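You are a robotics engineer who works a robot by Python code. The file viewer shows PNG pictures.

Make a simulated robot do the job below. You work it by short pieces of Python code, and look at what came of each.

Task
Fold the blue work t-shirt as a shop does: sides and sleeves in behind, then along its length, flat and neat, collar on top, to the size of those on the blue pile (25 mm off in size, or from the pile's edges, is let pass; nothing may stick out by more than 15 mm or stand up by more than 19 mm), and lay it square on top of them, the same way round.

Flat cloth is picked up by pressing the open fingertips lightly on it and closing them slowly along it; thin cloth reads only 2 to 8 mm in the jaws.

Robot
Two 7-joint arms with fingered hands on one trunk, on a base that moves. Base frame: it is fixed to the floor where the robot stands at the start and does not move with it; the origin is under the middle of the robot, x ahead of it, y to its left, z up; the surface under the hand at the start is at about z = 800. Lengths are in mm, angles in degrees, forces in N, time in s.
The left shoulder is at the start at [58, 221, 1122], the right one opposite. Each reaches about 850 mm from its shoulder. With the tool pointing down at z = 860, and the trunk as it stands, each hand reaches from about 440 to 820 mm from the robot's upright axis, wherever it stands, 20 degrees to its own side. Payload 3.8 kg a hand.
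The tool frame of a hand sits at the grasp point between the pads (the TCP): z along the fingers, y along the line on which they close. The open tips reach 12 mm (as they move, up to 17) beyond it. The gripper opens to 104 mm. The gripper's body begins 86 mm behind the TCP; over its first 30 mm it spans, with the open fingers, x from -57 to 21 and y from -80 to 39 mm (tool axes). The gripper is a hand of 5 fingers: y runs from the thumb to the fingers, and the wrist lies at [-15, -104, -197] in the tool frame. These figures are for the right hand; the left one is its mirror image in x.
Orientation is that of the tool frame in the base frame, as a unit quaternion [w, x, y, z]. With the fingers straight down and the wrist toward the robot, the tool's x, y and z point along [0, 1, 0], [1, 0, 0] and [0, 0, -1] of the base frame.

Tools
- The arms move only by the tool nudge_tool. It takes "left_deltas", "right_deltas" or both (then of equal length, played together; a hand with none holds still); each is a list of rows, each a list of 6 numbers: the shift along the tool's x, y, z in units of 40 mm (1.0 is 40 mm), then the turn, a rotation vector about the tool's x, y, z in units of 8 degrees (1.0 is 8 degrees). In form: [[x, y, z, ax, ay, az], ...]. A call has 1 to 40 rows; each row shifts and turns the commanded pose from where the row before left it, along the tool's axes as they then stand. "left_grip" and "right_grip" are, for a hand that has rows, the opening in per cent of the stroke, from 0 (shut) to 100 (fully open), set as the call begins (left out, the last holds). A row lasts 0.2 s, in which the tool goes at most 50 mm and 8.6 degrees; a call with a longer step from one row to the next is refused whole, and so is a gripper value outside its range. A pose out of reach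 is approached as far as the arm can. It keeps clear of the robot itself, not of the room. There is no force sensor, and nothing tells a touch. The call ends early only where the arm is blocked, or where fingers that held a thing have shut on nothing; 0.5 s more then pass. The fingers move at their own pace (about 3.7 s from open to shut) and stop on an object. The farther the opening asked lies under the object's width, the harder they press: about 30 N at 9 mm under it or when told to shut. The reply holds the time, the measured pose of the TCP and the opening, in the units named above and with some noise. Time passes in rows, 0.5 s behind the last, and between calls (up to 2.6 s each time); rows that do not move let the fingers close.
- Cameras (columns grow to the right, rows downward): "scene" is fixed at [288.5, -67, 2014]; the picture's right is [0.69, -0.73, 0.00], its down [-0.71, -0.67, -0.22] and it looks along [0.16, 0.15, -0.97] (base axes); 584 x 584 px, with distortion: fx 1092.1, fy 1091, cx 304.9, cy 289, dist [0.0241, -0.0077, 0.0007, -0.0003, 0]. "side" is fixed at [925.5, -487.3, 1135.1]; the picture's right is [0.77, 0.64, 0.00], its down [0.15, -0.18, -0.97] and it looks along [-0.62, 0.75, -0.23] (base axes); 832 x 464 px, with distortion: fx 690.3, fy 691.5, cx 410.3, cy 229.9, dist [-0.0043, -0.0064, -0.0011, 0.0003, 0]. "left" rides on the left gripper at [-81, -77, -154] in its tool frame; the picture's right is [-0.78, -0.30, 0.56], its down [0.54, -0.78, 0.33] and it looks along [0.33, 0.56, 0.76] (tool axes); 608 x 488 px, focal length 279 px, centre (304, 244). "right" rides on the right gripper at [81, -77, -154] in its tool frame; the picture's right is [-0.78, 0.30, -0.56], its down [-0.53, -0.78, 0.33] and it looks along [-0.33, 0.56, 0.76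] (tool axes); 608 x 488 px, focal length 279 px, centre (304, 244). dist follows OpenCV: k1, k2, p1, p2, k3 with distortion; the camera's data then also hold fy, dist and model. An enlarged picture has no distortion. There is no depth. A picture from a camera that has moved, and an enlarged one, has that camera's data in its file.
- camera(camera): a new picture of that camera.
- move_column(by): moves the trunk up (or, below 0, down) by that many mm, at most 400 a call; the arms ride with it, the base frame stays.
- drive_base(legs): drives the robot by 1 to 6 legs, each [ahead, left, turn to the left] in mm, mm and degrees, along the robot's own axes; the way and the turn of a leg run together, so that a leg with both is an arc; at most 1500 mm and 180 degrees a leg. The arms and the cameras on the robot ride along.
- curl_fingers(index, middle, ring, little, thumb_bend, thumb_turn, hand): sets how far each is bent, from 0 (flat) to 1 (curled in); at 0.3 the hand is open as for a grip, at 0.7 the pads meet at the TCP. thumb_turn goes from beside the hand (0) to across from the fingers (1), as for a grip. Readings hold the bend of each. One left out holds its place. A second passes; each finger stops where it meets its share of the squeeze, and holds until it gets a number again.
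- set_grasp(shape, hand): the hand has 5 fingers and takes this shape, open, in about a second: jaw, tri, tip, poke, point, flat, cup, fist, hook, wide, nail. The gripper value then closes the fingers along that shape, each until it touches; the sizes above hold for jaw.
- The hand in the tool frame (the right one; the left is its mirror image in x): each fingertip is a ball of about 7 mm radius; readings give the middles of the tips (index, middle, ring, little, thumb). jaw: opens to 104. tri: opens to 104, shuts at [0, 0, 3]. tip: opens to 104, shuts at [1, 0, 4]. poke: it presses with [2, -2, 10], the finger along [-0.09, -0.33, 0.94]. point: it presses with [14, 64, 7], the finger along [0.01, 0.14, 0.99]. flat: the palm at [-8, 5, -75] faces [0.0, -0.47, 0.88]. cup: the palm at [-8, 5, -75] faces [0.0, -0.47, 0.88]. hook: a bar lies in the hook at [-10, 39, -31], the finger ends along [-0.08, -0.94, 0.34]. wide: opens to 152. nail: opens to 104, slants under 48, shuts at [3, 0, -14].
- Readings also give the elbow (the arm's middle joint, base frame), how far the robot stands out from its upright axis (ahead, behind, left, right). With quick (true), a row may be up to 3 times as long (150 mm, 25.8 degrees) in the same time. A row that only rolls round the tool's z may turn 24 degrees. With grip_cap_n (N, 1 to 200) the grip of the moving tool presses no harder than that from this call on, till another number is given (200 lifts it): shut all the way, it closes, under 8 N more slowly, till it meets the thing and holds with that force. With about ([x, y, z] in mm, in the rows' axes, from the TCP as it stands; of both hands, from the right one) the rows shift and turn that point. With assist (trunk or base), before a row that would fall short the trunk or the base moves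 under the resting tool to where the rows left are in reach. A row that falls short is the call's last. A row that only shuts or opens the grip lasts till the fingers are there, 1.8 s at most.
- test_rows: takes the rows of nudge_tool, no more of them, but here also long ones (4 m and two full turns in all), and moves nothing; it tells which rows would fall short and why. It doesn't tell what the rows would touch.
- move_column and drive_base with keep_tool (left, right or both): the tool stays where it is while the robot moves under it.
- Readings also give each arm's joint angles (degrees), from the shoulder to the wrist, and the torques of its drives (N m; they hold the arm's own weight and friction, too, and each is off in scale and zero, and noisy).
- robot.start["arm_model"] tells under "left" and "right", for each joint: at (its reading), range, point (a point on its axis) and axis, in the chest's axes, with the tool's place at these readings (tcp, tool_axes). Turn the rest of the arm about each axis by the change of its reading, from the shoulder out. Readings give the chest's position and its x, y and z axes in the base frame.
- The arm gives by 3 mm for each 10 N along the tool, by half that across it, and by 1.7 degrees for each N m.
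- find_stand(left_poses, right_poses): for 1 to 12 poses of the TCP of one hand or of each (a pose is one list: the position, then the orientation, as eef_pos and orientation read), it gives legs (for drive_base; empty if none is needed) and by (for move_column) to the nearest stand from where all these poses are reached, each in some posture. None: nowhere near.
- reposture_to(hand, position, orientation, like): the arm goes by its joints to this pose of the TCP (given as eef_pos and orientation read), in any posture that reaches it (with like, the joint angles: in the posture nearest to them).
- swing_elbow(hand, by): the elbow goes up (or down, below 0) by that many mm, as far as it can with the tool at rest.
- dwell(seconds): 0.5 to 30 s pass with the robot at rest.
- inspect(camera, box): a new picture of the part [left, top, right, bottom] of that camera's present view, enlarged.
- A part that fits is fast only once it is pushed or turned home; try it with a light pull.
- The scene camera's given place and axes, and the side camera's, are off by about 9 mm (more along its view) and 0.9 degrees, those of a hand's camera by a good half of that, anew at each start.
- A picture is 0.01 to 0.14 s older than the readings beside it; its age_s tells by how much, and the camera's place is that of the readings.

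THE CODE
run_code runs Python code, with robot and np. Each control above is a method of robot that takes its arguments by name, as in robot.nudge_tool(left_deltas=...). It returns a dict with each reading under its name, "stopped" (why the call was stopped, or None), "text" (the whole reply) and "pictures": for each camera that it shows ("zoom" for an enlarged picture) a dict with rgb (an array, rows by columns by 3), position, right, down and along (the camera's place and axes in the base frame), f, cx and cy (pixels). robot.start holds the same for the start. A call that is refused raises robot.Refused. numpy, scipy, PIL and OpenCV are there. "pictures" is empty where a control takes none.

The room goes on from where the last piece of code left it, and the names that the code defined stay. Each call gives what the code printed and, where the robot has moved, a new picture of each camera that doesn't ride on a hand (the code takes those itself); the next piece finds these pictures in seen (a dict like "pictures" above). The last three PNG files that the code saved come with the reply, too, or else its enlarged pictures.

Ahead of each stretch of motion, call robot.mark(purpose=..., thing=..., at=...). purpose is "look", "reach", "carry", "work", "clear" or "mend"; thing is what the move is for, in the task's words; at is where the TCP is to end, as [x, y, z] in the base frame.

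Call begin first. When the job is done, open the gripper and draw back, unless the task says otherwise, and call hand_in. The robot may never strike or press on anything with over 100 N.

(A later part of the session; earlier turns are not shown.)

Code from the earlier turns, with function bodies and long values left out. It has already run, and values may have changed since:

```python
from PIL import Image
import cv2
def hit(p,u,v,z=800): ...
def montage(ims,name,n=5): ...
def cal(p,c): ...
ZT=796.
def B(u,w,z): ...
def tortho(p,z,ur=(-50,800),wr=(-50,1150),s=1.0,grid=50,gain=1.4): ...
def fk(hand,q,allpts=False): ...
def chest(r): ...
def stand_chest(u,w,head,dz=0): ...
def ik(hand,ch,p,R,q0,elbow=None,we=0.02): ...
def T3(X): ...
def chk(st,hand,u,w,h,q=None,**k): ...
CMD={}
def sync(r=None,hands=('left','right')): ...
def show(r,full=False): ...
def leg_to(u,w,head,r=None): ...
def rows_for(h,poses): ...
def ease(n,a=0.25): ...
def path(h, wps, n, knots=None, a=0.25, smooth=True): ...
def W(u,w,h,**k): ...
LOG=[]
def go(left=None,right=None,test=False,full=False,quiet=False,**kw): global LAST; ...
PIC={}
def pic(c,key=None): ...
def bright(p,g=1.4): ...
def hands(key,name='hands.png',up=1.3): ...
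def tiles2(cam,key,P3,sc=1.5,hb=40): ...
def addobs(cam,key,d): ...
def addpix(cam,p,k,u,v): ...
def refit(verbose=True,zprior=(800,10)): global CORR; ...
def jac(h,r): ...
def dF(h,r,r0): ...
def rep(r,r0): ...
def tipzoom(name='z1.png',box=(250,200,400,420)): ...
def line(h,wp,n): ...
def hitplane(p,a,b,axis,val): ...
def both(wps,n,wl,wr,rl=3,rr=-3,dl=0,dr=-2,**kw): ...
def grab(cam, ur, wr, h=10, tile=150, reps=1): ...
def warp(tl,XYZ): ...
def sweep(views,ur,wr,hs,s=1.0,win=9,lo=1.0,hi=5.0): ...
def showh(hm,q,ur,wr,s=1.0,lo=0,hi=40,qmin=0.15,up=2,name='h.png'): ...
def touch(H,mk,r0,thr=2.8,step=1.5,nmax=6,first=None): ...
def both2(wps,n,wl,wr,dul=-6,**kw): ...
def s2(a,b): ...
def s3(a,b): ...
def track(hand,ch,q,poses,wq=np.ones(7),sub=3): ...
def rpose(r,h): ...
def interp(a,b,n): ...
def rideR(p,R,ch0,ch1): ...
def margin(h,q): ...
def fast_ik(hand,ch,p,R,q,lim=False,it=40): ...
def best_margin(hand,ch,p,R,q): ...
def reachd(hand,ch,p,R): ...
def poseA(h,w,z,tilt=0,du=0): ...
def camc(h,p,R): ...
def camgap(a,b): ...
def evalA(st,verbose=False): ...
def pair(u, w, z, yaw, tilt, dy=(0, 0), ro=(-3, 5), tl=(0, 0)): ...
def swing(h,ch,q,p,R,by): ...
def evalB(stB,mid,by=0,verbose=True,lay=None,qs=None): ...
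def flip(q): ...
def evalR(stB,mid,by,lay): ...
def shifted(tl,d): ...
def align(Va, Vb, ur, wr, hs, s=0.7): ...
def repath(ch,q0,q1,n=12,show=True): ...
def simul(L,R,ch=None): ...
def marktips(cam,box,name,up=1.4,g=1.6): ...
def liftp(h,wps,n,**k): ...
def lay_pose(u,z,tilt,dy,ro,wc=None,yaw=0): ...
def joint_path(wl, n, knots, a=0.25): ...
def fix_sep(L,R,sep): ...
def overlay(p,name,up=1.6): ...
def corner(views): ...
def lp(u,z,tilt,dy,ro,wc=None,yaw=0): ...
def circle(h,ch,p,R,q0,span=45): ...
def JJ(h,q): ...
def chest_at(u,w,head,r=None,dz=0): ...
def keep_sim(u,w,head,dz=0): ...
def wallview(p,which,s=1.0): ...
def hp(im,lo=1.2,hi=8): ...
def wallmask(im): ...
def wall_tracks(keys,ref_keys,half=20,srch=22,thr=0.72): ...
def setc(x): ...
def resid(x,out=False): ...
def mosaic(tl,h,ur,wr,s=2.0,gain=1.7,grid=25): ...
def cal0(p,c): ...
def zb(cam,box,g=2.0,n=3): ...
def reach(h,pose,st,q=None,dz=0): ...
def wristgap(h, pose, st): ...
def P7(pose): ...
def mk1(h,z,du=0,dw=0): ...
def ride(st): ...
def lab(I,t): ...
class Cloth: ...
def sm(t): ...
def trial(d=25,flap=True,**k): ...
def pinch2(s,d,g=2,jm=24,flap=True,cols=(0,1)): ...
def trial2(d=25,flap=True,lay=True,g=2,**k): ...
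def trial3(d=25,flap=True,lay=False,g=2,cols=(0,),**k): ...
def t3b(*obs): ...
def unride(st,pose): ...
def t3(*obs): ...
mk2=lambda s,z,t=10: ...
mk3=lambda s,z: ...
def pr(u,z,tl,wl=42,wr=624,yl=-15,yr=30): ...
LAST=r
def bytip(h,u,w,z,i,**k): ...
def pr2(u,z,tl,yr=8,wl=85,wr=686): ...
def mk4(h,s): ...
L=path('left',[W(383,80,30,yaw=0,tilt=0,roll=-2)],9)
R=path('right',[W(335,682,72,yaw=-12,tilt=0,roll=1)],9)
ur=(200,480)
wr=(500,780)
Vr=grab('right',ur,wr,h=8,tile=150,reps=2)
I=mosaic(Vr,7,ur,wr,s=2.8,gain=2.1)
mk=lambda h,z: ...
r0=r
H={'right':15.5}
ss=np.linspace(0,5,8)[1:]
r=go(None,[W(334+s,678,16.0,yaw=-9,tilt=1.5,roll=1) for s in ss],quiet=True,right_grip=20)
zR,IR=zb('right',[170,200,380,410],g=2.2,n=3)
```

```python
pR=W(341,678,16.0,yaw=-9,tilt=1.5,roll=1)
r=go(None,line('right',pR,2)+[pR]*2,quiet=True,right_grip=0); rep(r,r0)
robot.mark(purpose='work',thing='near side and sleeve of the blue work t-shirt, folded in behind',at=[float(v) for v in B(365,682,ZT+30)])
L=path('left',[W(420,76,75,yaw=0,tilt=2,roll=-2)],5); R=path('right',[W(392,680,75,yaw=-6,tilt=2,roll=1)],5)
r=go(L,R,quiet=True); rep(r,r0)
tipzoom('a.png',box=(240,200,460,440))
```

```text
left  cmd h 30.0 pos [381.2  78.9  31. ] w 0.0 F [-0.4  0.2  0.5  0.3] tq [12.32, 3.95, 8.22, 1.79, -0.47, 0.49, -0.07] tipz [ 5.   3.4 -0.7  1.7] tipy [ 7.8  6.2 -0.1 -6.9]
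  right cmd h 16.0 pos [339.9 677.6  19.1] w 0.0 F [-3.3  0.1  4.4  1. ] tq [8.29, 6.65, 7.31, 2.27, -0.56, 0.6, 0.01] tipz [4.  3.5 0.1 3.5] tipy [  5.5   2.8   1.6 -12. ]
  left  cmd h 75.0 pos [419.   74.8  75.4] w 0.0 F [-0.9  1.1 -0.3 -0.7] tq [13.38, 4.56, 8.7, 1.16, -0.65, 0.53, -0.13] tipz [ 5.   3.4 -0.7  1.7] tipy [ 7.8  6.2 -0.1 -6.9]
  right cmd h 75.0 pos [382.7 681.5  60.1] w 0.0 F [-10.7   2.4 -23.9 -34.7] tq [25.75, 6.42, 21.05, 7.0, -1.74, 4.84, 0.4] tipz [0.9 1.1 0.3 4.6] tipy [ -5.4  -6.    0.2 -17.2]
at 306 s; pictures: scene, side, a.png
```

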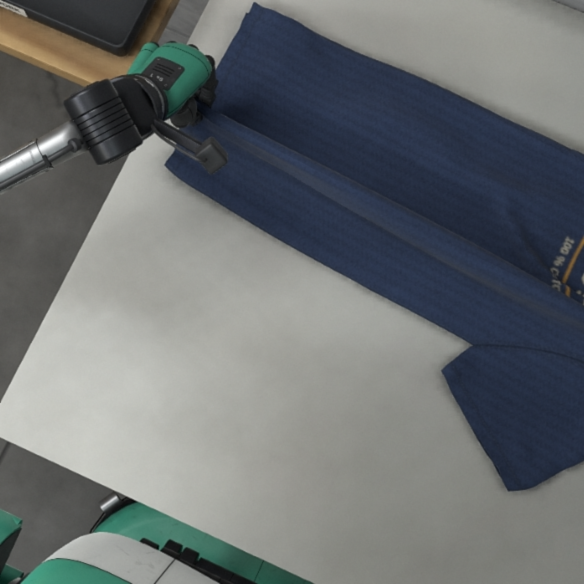

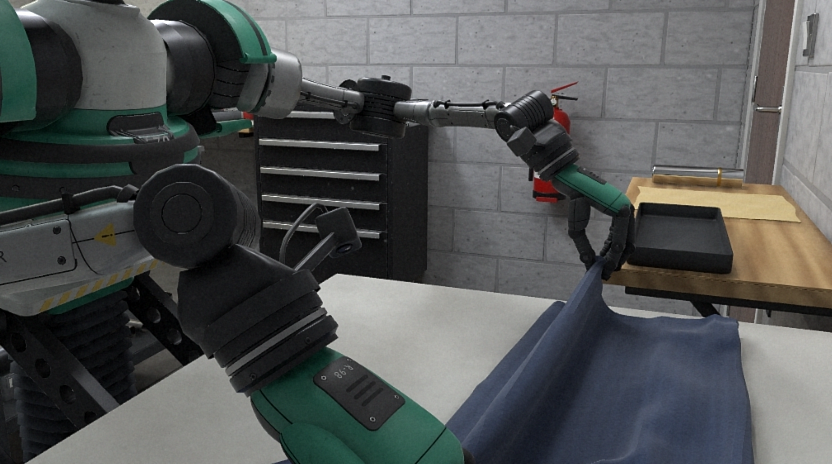

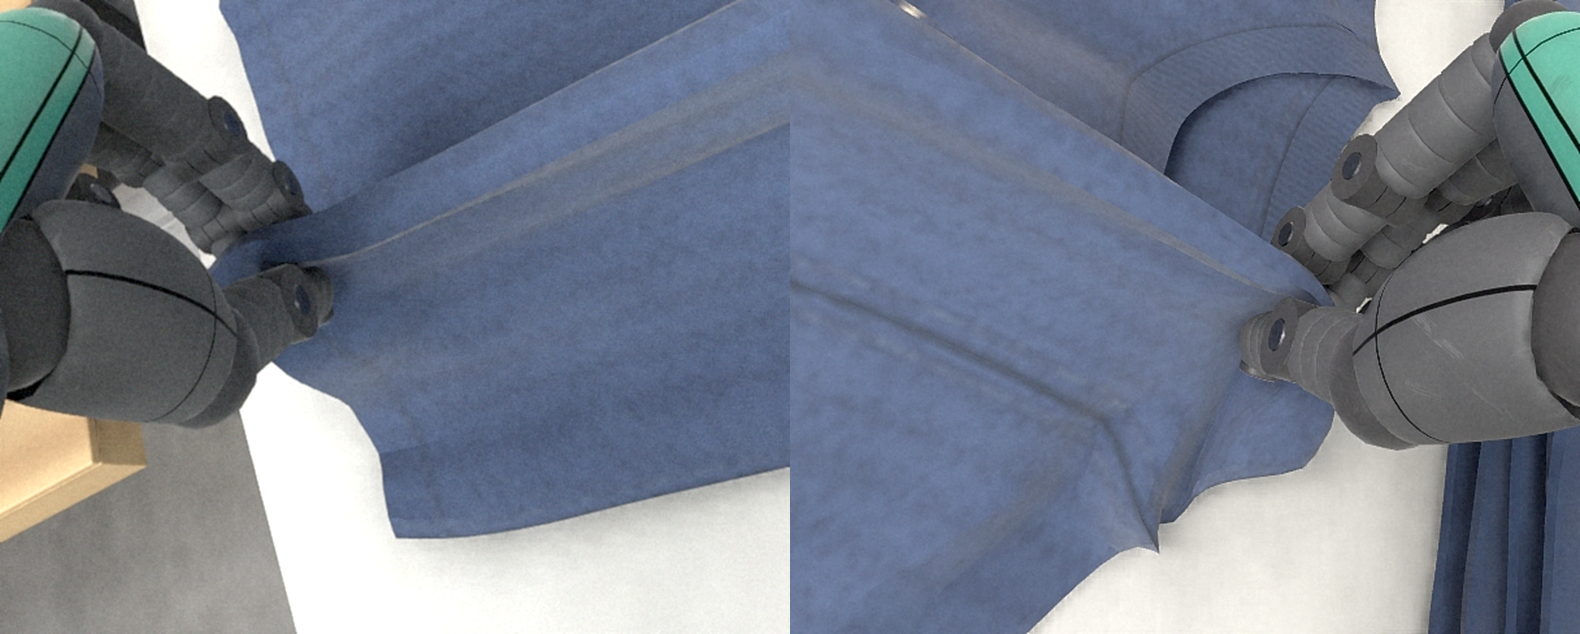

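```python
zK,IK=zb('right',[235,345,325,435],g=2.0,n=5); zK2,IK2=zb('right',[200,280,380,460],g=2.0,n=3)
print(T3(cal(zK,'right')['position']))
L=path('left',[W(390,80,36,yaw=0,tilt=1,roll=-2)],5); R=path('right',[W(352,680,36,yaw=-8,tilt=2,roll=1)],5)
r=go(L,R,quiet=True); rep(r,r0)
zK3,IK3=zb('right',[200,280,380,460],g=2.0,n=3)
montage([IK,IK2,IK3,tortho(cal(pic('right'),'right'),ZT+3,ur=(230,430),wr=(580,780),s=3.17,grid=20,gain=2.0)],'a.png',2)
```

```text
[315.8 595.  220.4]
  left  cmd h 36.0 pos [389.1  79.5  37.1] w 0.0 F [ 0.1  0.7 -0.7 -0.3] tq [12.9, 3.71, 8.53, 1.95, -0.59, 0.42, -0.05] tipz [ 5.   3.4 -0.7  1.7] tipy [ 7.8  6.2 -0.1 -6.9]
  right cmd h 36.0 pos [351.3 680.4  37.1] w 0.0 F [-0.  -0.4  0.3  0.4] tq [9.31, 7.78, 8.54, 2.67, -0.49, 0.4, -0.03] tipz [2.3 2.  0.3 3.8] tipy [ -3.1  -2.6   0.2 -12.8]
at 309 s; pictures: scene, side, a.png
```

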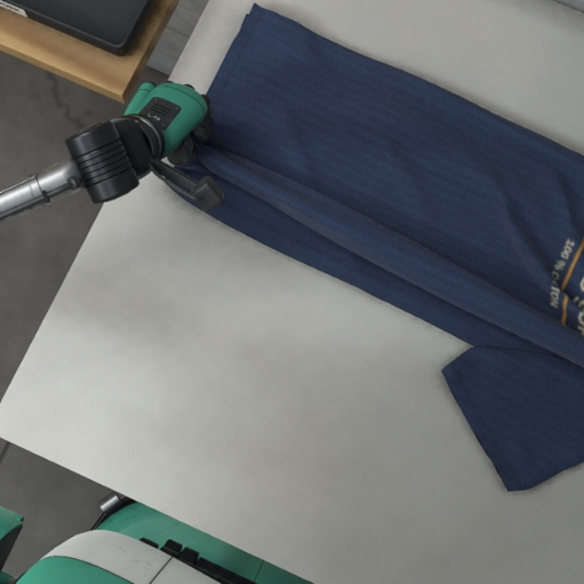

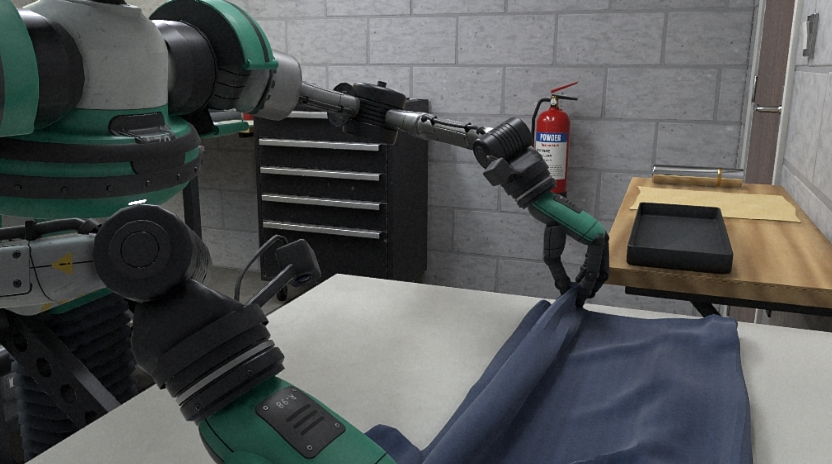

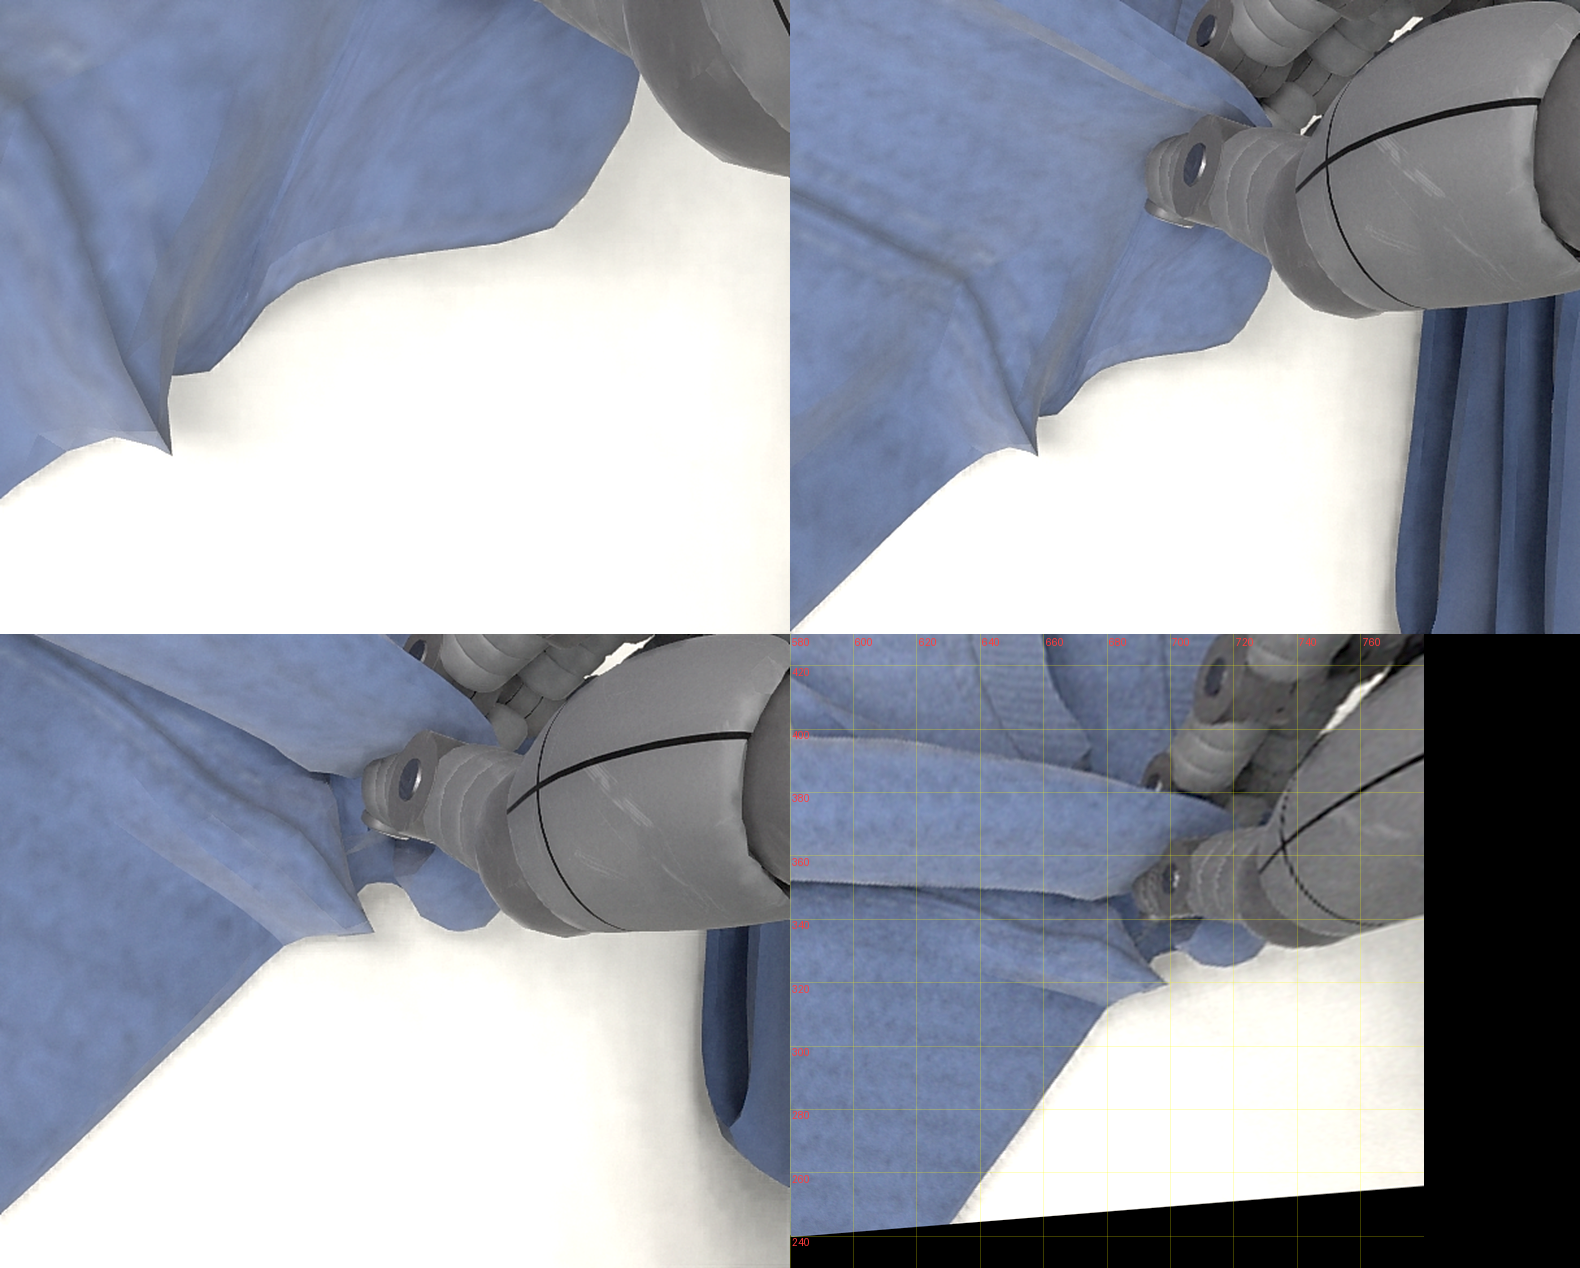

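```python
zc_=cal(zK,'right')
for px in ((171,455),(185,372),(210,370),(265,290),(555,228)):
    print(px,T3(hit(zc_,px[0]*608/790,px[1]*608/790,z=ZT+3)))
print('spike 3D',t3((zK2,'right',1037-790,456),(zK3,'right',374,931-634)))
for r_ in LOG[-9:]:
    print(r_['t'],T3(np.array(r_['right_eef_pos'])),r_['right_joint torques'],r_['right_gripper_width'])
z4_,I4_=zb('right',[245,315,320,375],g=2.4,n=6)
montage([bright(zK,2.4).resize((790,634),Image.LANCZOS).crop((60,150,455,467)).resize((790,634),Image.LANCZOS),I4_],'a.png',2)
print(LOG[-2]['text'])
```

```text
(171, 455) [318.3 694.5   3. ]
(185, 372) [325.7 693.4   3. ]
(210, 370) [326.6 696.1   3. ]
(265, 290) [335.3 699.8   3. ]
(555, 228) [351.1 734.6   3. ]
spike 3D (array([317.3, 688.4,  19.6]), array([1.8, 1.8]))
291.8 [353.  688.5  18.6] [8.66, 6.63, 7.05, 2.2, -0.55, 0.54, 0.04] 0.4
294.1 [398.6 687.   70.9] [10.93, 6.89, 8.44, 3.77, -0.47, 0.56, 0.02] 0.0
297.7 [334.  681.9  72.7] [9.47, 7.11, 8.51, 2.04, -0.52, 0.41, 0.01] 72.2
299.1 [333.2 677.9  24.9] [8.62, 7.76, 8.65, 3.07, -0.47, 0.47, 0.05] 59.6
299.8 [333.7 677.8  19.4] [7.24, 6.69, 5.96, 2.02, -0.37, 0.28, -0.04] 60.1
302.6 [338.  678.2  19.1] [8.09, 6.78, 7.15, 2.2, -0.23, 0.18, -0.07] 6.4
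304.0 [339.9 677.6  19.1] [8.29, 6.65, 7.31, 2.27, -0.56, 0.6, 0.01] 0.0
306.3 [382.7 681.5  60.1] [25.75, 6.42, 21.05, 7.0, -1.74, 4.84, 0.4] 0.0
308.5 [351.3 680.4  37.1] [9.31, 7.78, 8.54, 2.67, -0.49, 0.4, -0.03] 0.0
t: 306.3
left_eef_pos: [555.2, 342.3, 871.4]
left_orientation: [0.025, 0.584, 0.812, 0.005]
left_gripper_width: 0.0
left_shape: jaw
left_bend: [0.68, 0.7, 0.72, 0.72, 0.69, 1.0]
left_fingertips: [[-5.5, 7.8, 5.0], [9.8, 6.2, 3.4], [27.4, -0.1, -0.7], [42.8, 1.8, -13.0], [-2.0, -6.9, 1.7]]
left_joint angles: [73.0, 58.9, -66.4, 99.0, 52.9, -60.5, 43.1]
left_joint torques: [13.38, 4.56, 8.7, 1.16, -0.65, 0.53, -0.13]
left_elbow: [121.1, 402.9, 1056.0]
right_eef_pos: [717.5, -243.5, 856.1]
right_orientation: [-0.002, 0.623, 0.782, 0.01]
right_gripper_width: 0.0
right_shape: jaw
right_bend: [0.73, 0.73, 0.72, 0.72, 0.7, 1.0]
right_fingertips: [[4.7, -5.4, 0.9], [-10.6, -6.0, 1.1], [-28.0, 0.2, 0.3], [-42.2, 2.1, -11.6], [-1.2, -17.2, 4.6]]
right_joint angles: [40.5, 60.5, -28.6, 102.9, 46.9, -68.2, 33.9]
right_joint torques: [25.75, 6.42, 21.05, 7.0, -1.74, 4.84, 0.4]
right_elbow: [366.2, -490.8, 1003.1]
left joints allow a turn about the tool's z of: [110.0, -140.0]
right joints allow a turn about the tool's z of: [160.0, -130.0]
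trunk travel left (down, up): [-204.0, 253.0]
robot x, y, heading: [62.7, -99.4, 19.0]
stands out: [660.0, 360.0, 530.0, 550.0]
chest position: [80.6, -96.3, 1130.2]
chest axes: [[0.9324, 0.3205, -0.1668], [-0.3248, 0.9458, 0.0018], [0.1584, 0.0525, 0.986]]
at 309 s; pictures: a.png
```

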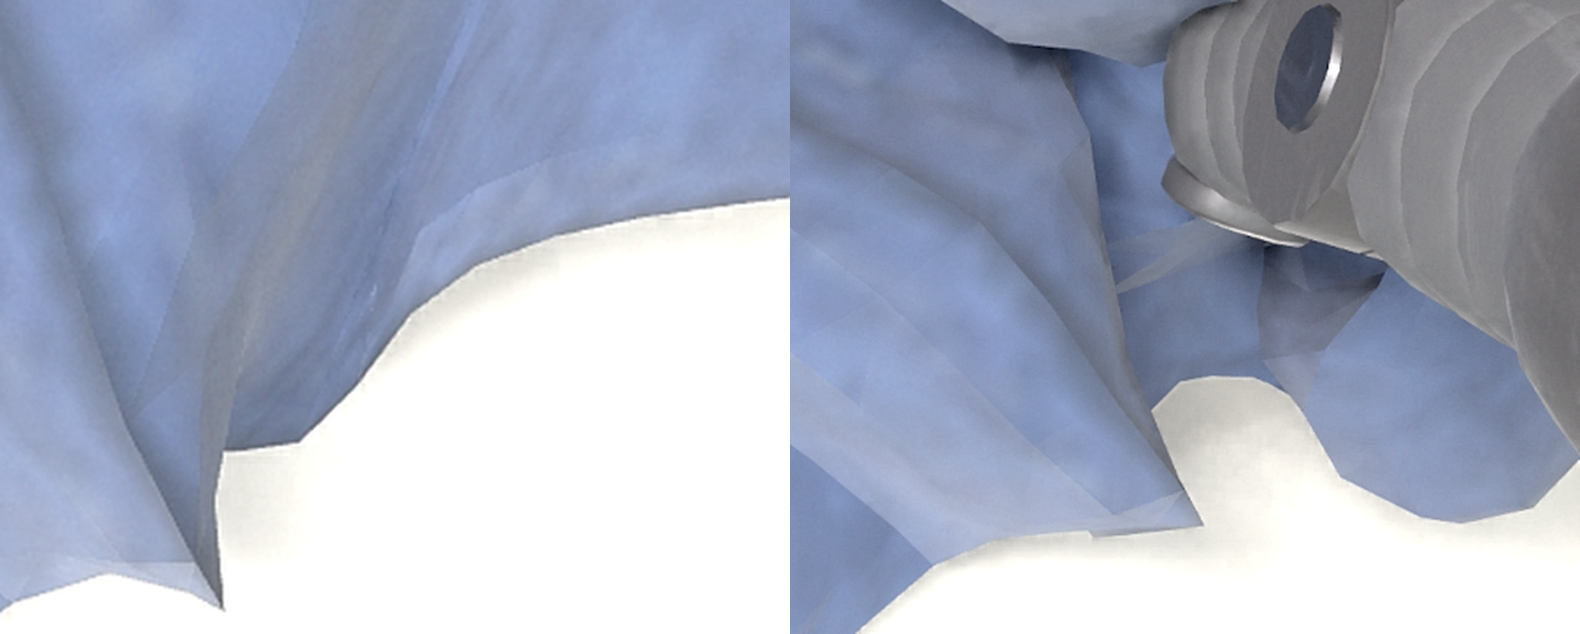

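```python
zc_=cal(zR,'right')
for px in ((445,515),(447,535),(483,521),(510,490)): print(px,T3(hit(zc_,px[0]*608/790,px[1]*608/790,z=ZT+7)))
# bare table at this place in earlier pictures
ims=[]
for k_,c_ in (('d3','right'),('z2','left'),('c12','left'),('c12','right')):
    p_=cal(PIC[k_,c_],c_); I=tortho(p_,ZT+2,ur=(200,460),wr=(560,820),s=1.5,grid=0,gain=1.0); a=np.array(I).astype('f4').mean(2); a=np.clip((a-cv2.GaussianBlur(a,(0,0),25))*9+128,0,255).astype('u1'); ims.append(lab(Image.fromarray(a).convert('RGB'),k_))
montage(ims,'a.png',4)
# front edge of the table, close
bright(PIC['c13','right'],1.2).crop((40,150,240,488)).resize((600,1014),Image.LANCZOS).save('b.png')
```

```text
(445, 515) [299.9 690.7   7. ]
(447, 535) [296.1 692.1   7. ]
(483, 521) [300.9 700.7   7. ]
(510, 490) [308.8 706.7   7. ]
at 309 s; pictures: a.png, b.png
```

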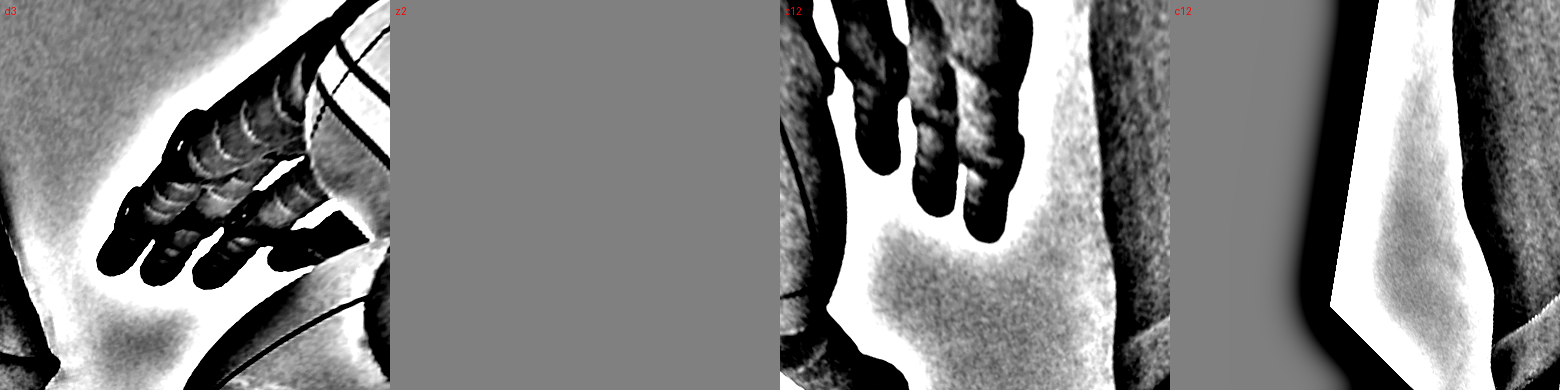

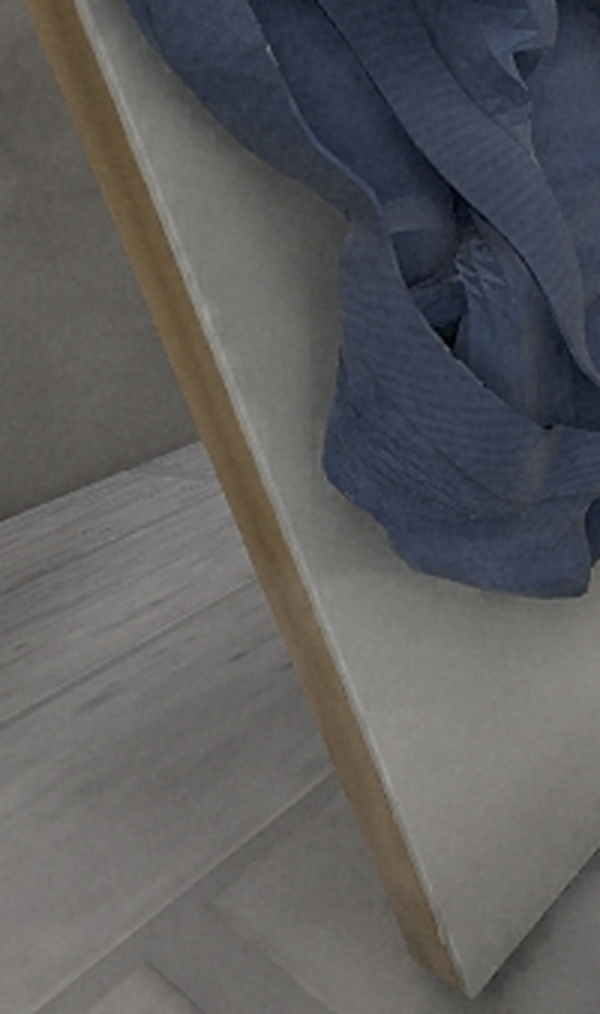

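```python
robot.mark(purpose='mend',thing='near shoulder of the blue work t-shirt, caught on the table top',at=[float(v) for v in B(340,686,ZT+85)])
rf=LAST; prev=0
for i,z in enumerate((55,66,75,83,90)):
    r=go(None,line('right',W(340,685,z,yaw=-8,tilt=2,roll=1),3 if i==0 else 2),quiet=True)
    F=dF('right',r,rf); print(z,T3(np.array(r['right_eef_pos'])),F,r['right_fingertips'][0],r['right_fingertips'][4],r['stopped'])
    f=-F[2]
    if r['stopped'] or f>42 or (prev>12 and f<prev*0.5): break
    prev=f
zK4,IK4=zb('right',[200,280,380,460],g=2.0,n=3); IK4.save('a.png')
```

```text
55 [339.3 684.6  55.7] [ 0.4 -0.7 -0.3  0.3] [6.6, -3.1, 2.3] [-1.2, -12.8, 3.8] None
66 [339.3 685.2  65.4] [ 1.3 -0.7 -4.1 -2.6] [6.6, -3.1, 2.3] [-1.2, -12.8, 3.8] None
75 [339.3 685.7  71.7] [ 0.  -0.8 -9.1 -8.9] [6.6, -3.1, 2.3] [-0.7, -11.7, 4.1] None
83 [339.1 685.7  76.2] [  2.8  -0.4 -19.1 -16.2] [6.2, -1.8, 2.1] [-0.7, -11.7, 4.1] None
90 [339.7 686.   79.7] [  2.2  -0.5 -26.3 -24.1] [6.4, -1.7, 2.7] [-0.6, -11.5, 4.0] None
at 313 s; pictures: scene, side, a.png
```

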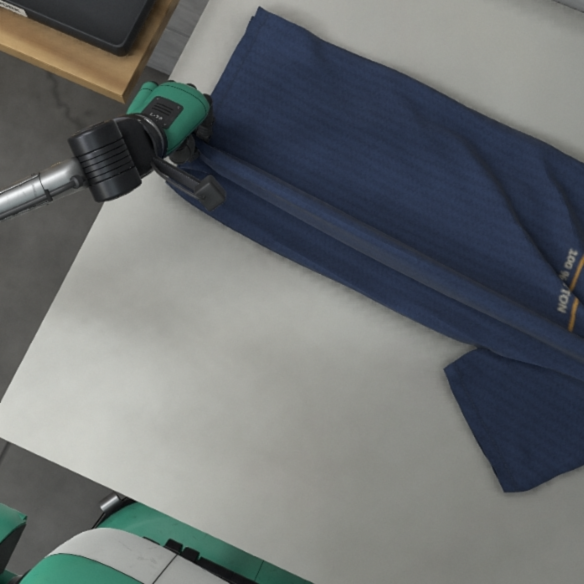

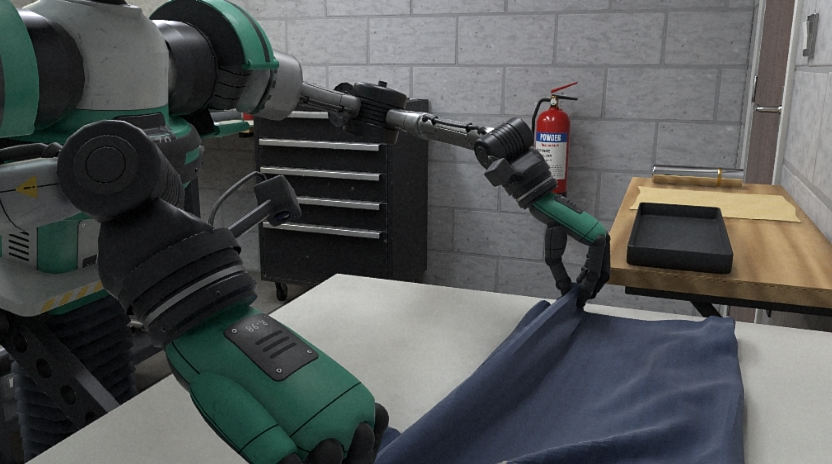

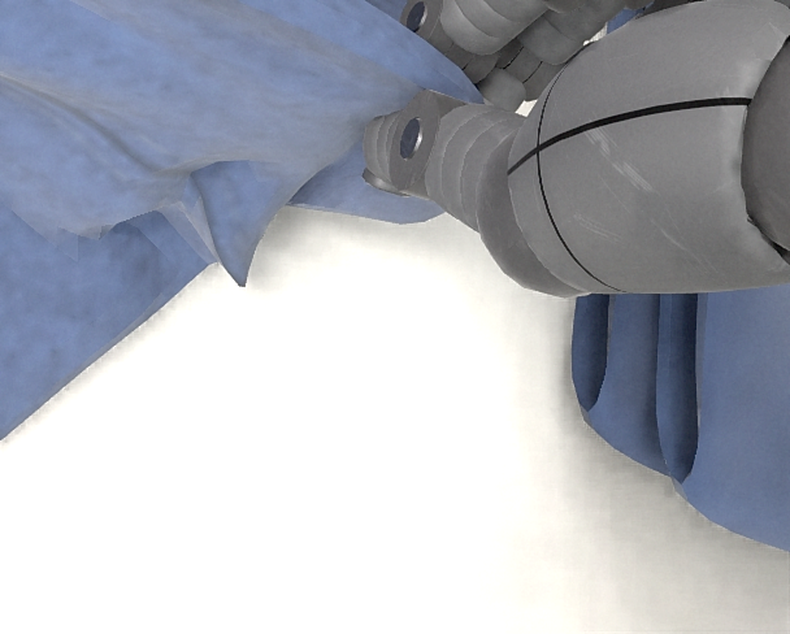

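```python
prev=26
for i,z in enumerate((97,103,109)):
    r=go(None,line('right',W(339,685,z,yaw=-8,tilt=2,roll=1),2),quiet=True)
    F=dF('right',r,rf); print(z,T3(np.array(r['right_eef_pos'])),F,r['right_fingertips'][0],r['right_fingertips'][4],r['stopped'])
    f=-F[2]
    if r['stopped'] or f>42 or f<prev*0.5: break
    prev=f
zK4,IK4=zb('right',[170,250,380,460],g=2.0,n=3); IK4.save('a.png')
```

```text
97 [339.  685.8  83.9] [  2.7  -0.4 -31.7 -29. ] [6.3, -1.3, 3.1] [-0.6, -11.5, 4.0] None
103 [338.8 685.5  88.2] [  2.   -0.1 -33.7 -31.7] [5.2, 0.6, 2.5] [-0.6, -11.5, 4.0] None
109 [339.  684.9 104.1] [  4.3  -1.  -36.3 -31.9] [6.2, 1.2, 3.6] [0.3, -10.1, 3.5] None
at 316 s; pictures: scene, side, a.png
```

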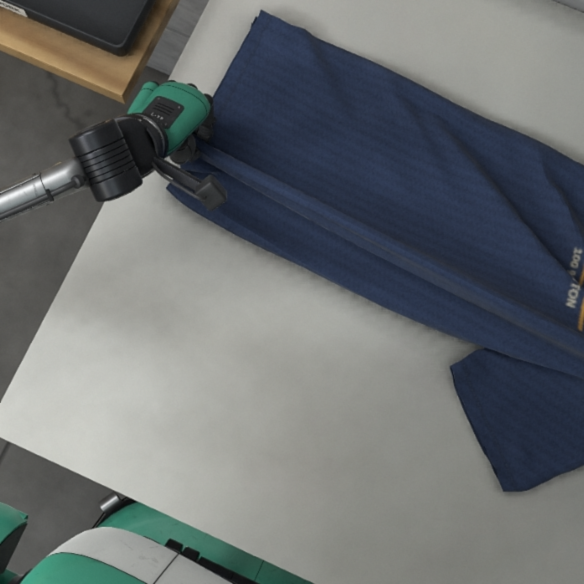

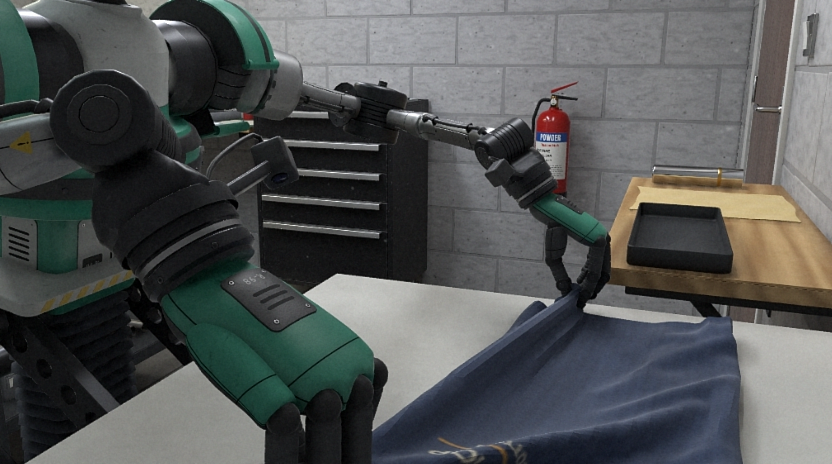

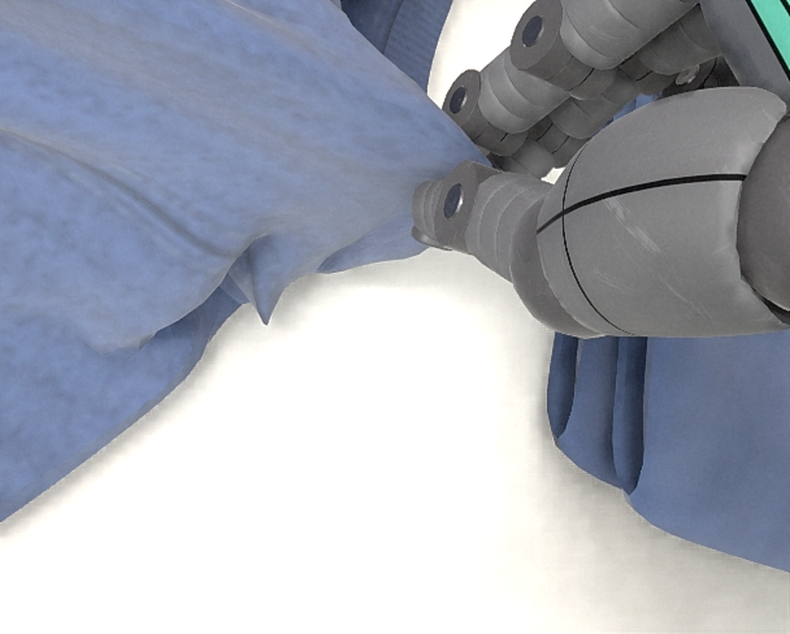

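```python
r=go(None,path('right',[W(330,685,60,yaw=-8,tilt=2,roll=1),W(300,685,40,yaw=-8,tilt=2,roll=1)],7),quiet=True)
print(T3(np.array(r['right_eef_pos'])),dF('right',r,rf))
rf2=r
for u_ in (280,265,250,235):
    r=go(None,line('right',W(u_,685,38,yaw=-8,tilt=2,roll=1),2),quiet=True)
    F=dF('right',r,rf2); print(u_,T3(np.array(r['right_eef_pos'])),F,r['right_fingertips'][0],r['right_fingertips'][4],r['stopped'])
    if r['stopped'] or np.linalg.norm(F[:3])>22: break
zK4,IK4=zb('right',[130,150,380,440],g=2.0,n=3)
montage([IK4,tortho(cal(pic('right'),'right'),ZT+3,ur=(180,430),wr=(540,790),s=2.53,grid=25,gain=2.0)],'a.png',2)
```

```text
[299.6 684.1  50.9] [-1.  -2.2  3.   2.5]
280 [280.6 683.2  58.4] [ 1.2 -0.9  0.2  1.8] [6.2, 1.2, 3.6] [-0.5, -9.0, 3.4] None
265 [268.6 683.8  57.6] [ 2.4 -1.3  2.6  5.7] [5.4, 1.5, 3.9] [-0.5, -9.0, 3.4] None
250 [256.3 684.2  56.4] [ 9.9 -1.6  1.2 13.1] [6.8, 2.9, 4.1] [-0.2, -7.1, 3.2] None
235 [243.5 683.8  56.4] [11.9 -2.1  2.5 17.1] [6.9, 3.9, 5.5] [1.2, -6.7, 4.1] None
at 322 s; pictures: scene, side, a.png
```

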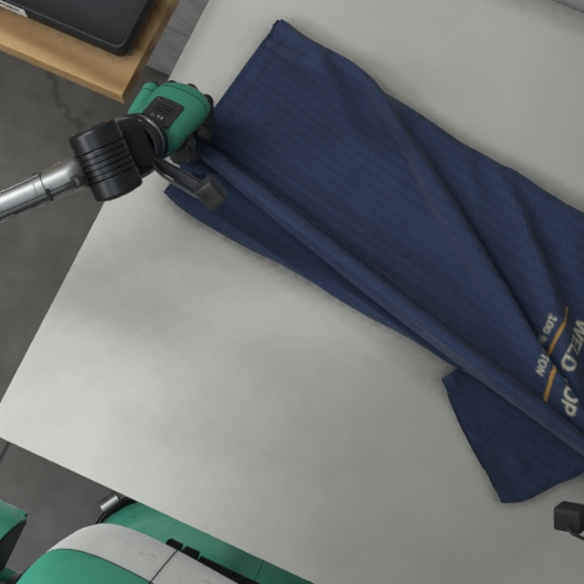

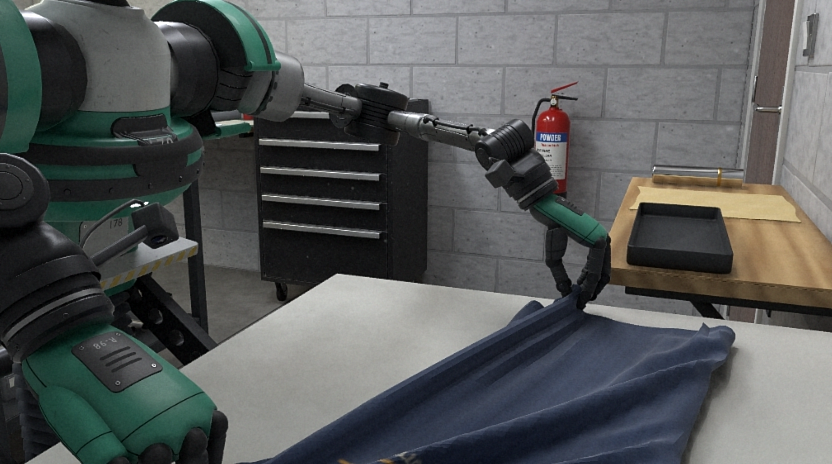

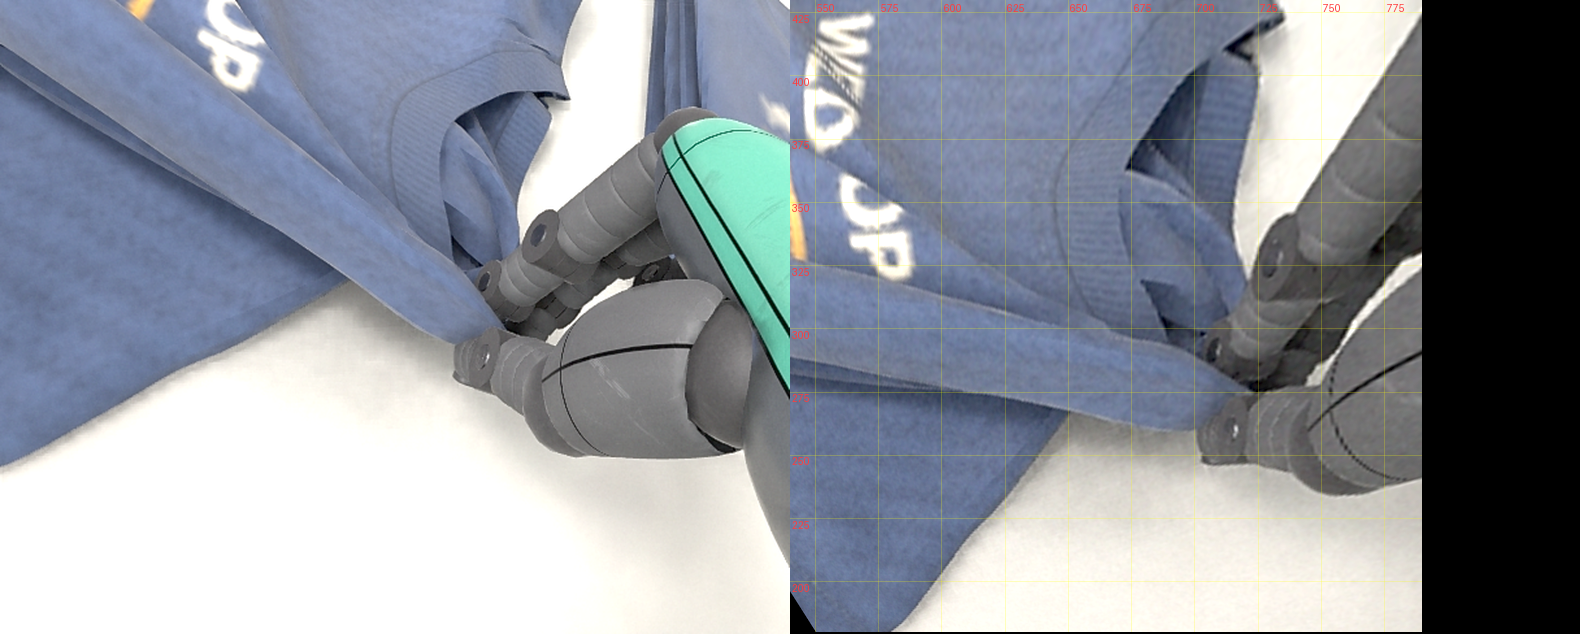

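```python
rL=LAST
for u_,ul in ((215,350),(195,320)):
    r=go(line('left',W(ul,80,36,yaw=0,tilt=1,roll=-2),3),line('right',W(u_,685,34,yaw=-8,tilt=2,roll=1),3),quiet=True)
    F=dF('right',r,rf2); print(u_,T3(np.array(r['right_eef_pos'])),F,r['right_joint torques'],r['right_fingertips'][0],r['right_fingertips'][4],r['stopped'])
    if r['stopped'] or np.linalg.norm(F[:3])>27: break
zK4,IK4=zb('right',[130,150,380,440],g=2.0,n=3)
montage([IK4,tortho(cal(pic('right'),'right'),ZT+3,ur=(130,380),wr=(540,790),s=2.53,grid=25,gain=2.0)],'a.png',2); show(r,True)
```

```text
215 [223.1 683.8  52.7] [12.5 -1.8  4.3 19.7] [3.03, 11.02, 1.71, 3.14, 0.7, -1.0, -0.19] [6.9, 3.9, 5.5] [1.2, -6.7, 4.1] None
195 [202.9 683.9  53.2] [12.4 -1.6  6.1 21.6] [1.45, 10.7, 1.46, 3.39, 0.69, -0.83, -0.21] [6.9, 3.9, 5.5] [1.2, -6.7, 4.1] None
t 324.3 stopped None base [-189.9  333. ] 0.1 chest z 1129.2
left [322.4  80.6  35.8] w=0.0 elbow [ -35. -158.  269.] err [ 2.4  0.6 -0.2] rot [-0.1  0.1  0.2]
   q [63.2, 72.6, -67.0, 120.4, 44.9, -58.7, 56.5] tq [10.51, 5.82, 7.99, 0.16, -0.89, -0.11, -0.22] 
   tips [[-5.5, 7.8, 5.0], [9.8, 6.2, 3.4], [27.4, -0.1, -0.7], [42.8, 1.8, -13.0], [-2.0, -6.9, 1.7]] bend [0.68, 0.7, 0.72, 0.72, 0.69, 1.0]
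right [202.9 683.9  53.2] w=0.0 elbow [-139.  824.  445.] err [ 7.9 -1.1 19.2] rot [-1.1  0.1 -0.2]
   q [24.0, 117.3, -43.3, 140.9, 33.2, -34.1, 87.4] tq [1.45, 10.7, 1.46, 3.39, 0.69, -0.83, -0.21] 
   tips [[6.9, 3.9, 5.5], [-12.6, 6.5, 6.7], [-28.0, 0.2, 0.3], [-42.2, 2.1, -11.6], [1.2, -6.7, 4.1]] bend [0.68, 0.67, 0.72, 0.72, 0.7, 1.0]
at 324 s; pictures: scene, side, a.png
```

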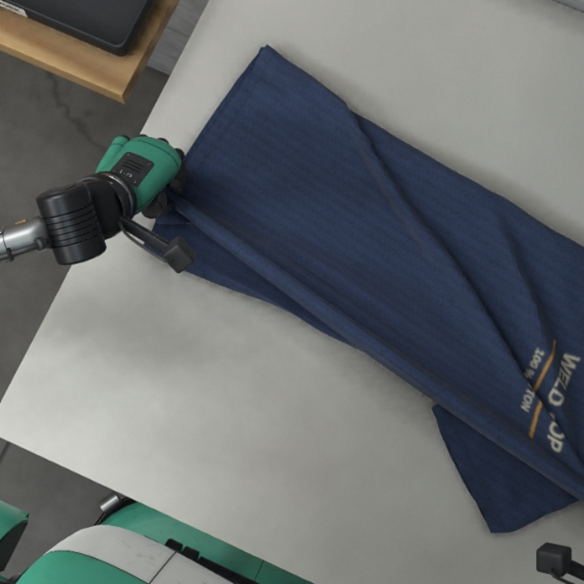

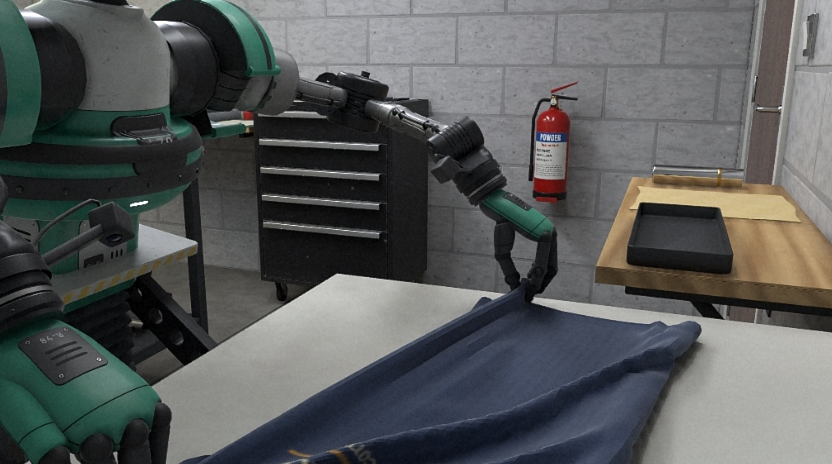

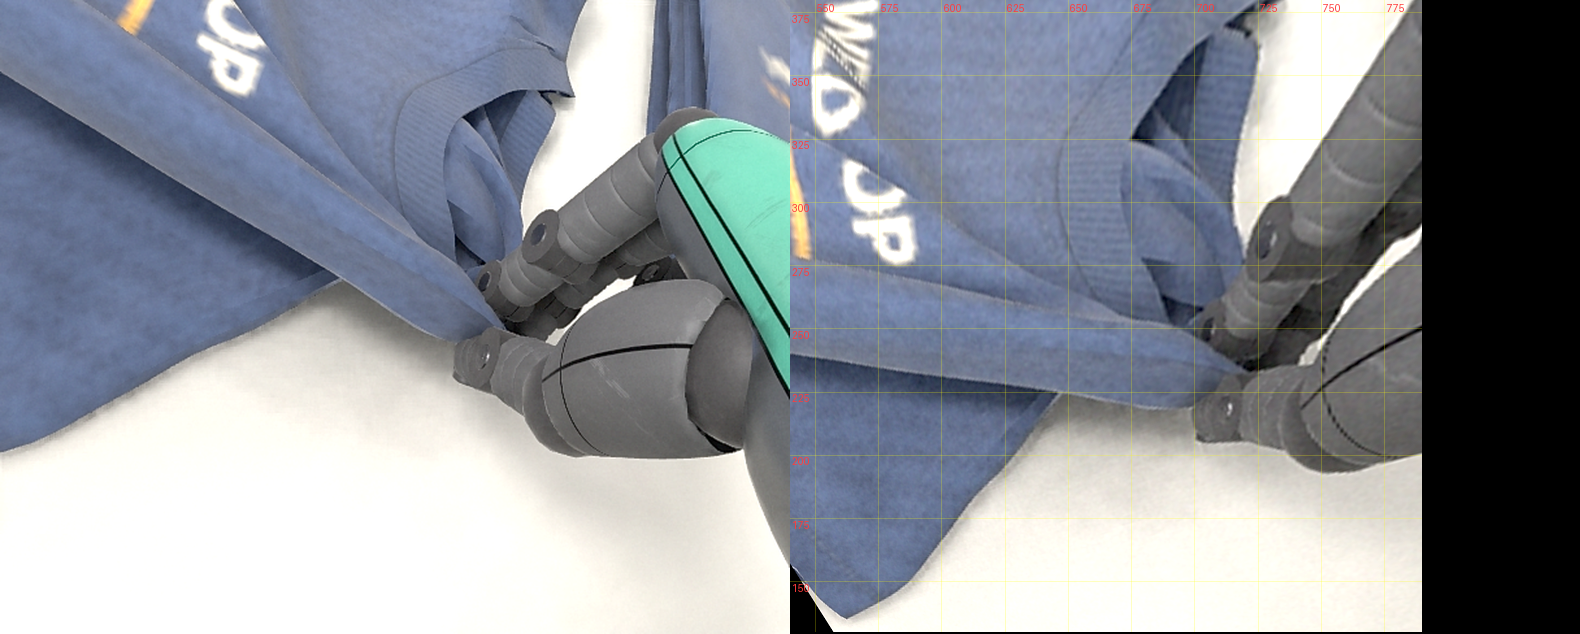

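```python
for S4 in ((-400,265,-10),(-410,240,-8),(-380,220,-14)):
    out,ch=keep_sim(*S4); print(S4,{h:(out[h][0].round(),round(out[h][1],1),out[h][2].round()) for h in out})
    for h,wp in (('left',W(150,118,60,yaw=-15,tilt=0)),('right',W(-80,683,65,yaw=-8,tilt=0))):
        o_=track(h,ch,out[h][0],path(h,[wp],15)); print('   ',h,o_[-1][0].round(),round(max(x[1] for x in o_),1),o_[-1][2].round(),round(max(x[2][1] for x in o_)))
print(LAST['stands out'])
```

```text
(-400, 265, -10) {'left': (array([ 73.,  49., -66.,  77.,  50., -58.,  42.]), np.float64(0.0), array([ -74., -105.,  242.])), 'right': (array([ 52.,  42., -33.,  81.,  43., -64.,  17.]), np.float64(0.0), array([-243.,  707.,  176.]))}
    left [ 67.  71. -66. 120.  50. -63.  49.] 0.3 [-148. -184.  270.] -107
    right [ 24. 122. -42. 138.  50. -24.  66.] 0.3 [-437.  747.  466.] 785
(-410, 240, -8) {'left': (array([ 76.,  40., -67.,  71.,  48., -59.,  41.]), np.float64(0.1), array([ -74., -104.,  239.])), 'right': (array([ 52.,  45., -31.,  77.,  46., -63.,  13.]), np.float64(0.0), array([-244.,  685.,  182.]))}
    left [ 69.  62. -67. 116.  48. -66.  49.] 0.3 [-141. -190.  254.] -106
    right [ 25. 125. -46. 134.  55. -19.  61.] 0.2 [-435.  717.  475.] 762
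(-380, 220, -14) {'left': (array([ 71.,  54., -66.,  87.,  46., -62.,  52.]), np.float64(0.0), array([ -44., -148.,  243.])), 'right': (array([ 54.,  41., -33.,  76.,  47., -63.,  10.]), np.float64(0.0), array([-243.,  667.,  179.]))}
    left [ 66.  72. -66. 127.  46. -67.  59.] 0.3 [-102. -214.  271.] -150
    right [ 22. 122. -41. 132.  63. -19.  49.] 0.3 [-444.  700.  466.] 741
[560.0, 360.0, 560.0, 570.0]
at 324 s; pictures: none, as the robot has not moved
```

```python
import time, inspect as _i
ps=pic('scene','c0'); pd=pic('side','c0')
tortho(ps,ZT+3,ur=(-100,800),wr=(-50,750),s=1.0).save('o1.png')
bright(pd,1.5).resize((1248,696),Image.LANCZOS).save('s1.png')
hands('c0')
print(LAST['text'])
for h in ('left','right'): print(h,T3(CMD[h][0]),T3(np.array(LAST[h+'_eef_pos'])))
```

```text
t: 324.3
left_eef_pos: [465.7, 305.5, 831.8]
left_orientation: [0.019, 0.583, 0.812, -0.002]
left_gripper_width: 0.0
left_shape: jaw
left_bend: [0.68, 0.7, 0.72, 0.72, 0.69, 1.0]
left_fingertips: [[-5.5, 7.8, 5.0], [9.8, 6.2, 3.4], [27.4, -0.1, -0.7], [42.8, 1.8, -13.0], [-2.0, -6.9, 1.7]]
left_joint angles: [63.2, 72.6, -67.0, 120.4, 44.9, -58.7, 56.5]
left_joint torques: [10.51, 5.82, 7.99, 0.16, -0.89, -0.11, -0.22]
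left_elbow: [50.1, 415.0, 1065.0]
right_eef_pos: [548.1, -304.0, 849.2]
right_orientation: [0.01, 0.635, 0.772, 0.027]
right_gripper_width: 0.0
right_shape: jaw
right_bend: [0.68, 0.67, 0.72, 0.72, 0.7, 1.0]
right_fingertips: [[6.9, 3.9, 5.5], [-12.6, 6.5, 6.7], [-28.0, 0.2, 0.3], [-42.2, 2.1, -11.6], [1.2, -6.7, 4.1]]
right_joint angles: [24.0, 117.3, -43.3, 140.9, 33.2, -34.1, 87.4]
right_joint torques: [1.45, 10.7, 1.46, 3.39, 0.69, -0.83, -0.21]
right_elbow: [270.0, -546.9, 1241.2]
left joints allow a turn about the tool's z of: [200.0, -130.0]
right joints allow a turn about the tool's z of: [70.0, -360.0]
trunk travel left (down, up): [-204.0, 252.0]
robot x, y, heading: [62.8, -99.3, 19.0]
stands out: [560.0, 360.0, 560.0, 570.0]
chest position: [83.8, -94.1, 1129.2]
chest axes: [[0.9317, 0.3203, -0.171], [-0.325, 0.9457, 0.0005], [0.1619, 0.0551, 0.9853]]
left [320.  80.  36.] [322.4  80.6  35.8]
right [195. 685.  34.] [202.9 683.9  53.2]
at 324 s; pictures: o1.png, s1.png, hands.png
```

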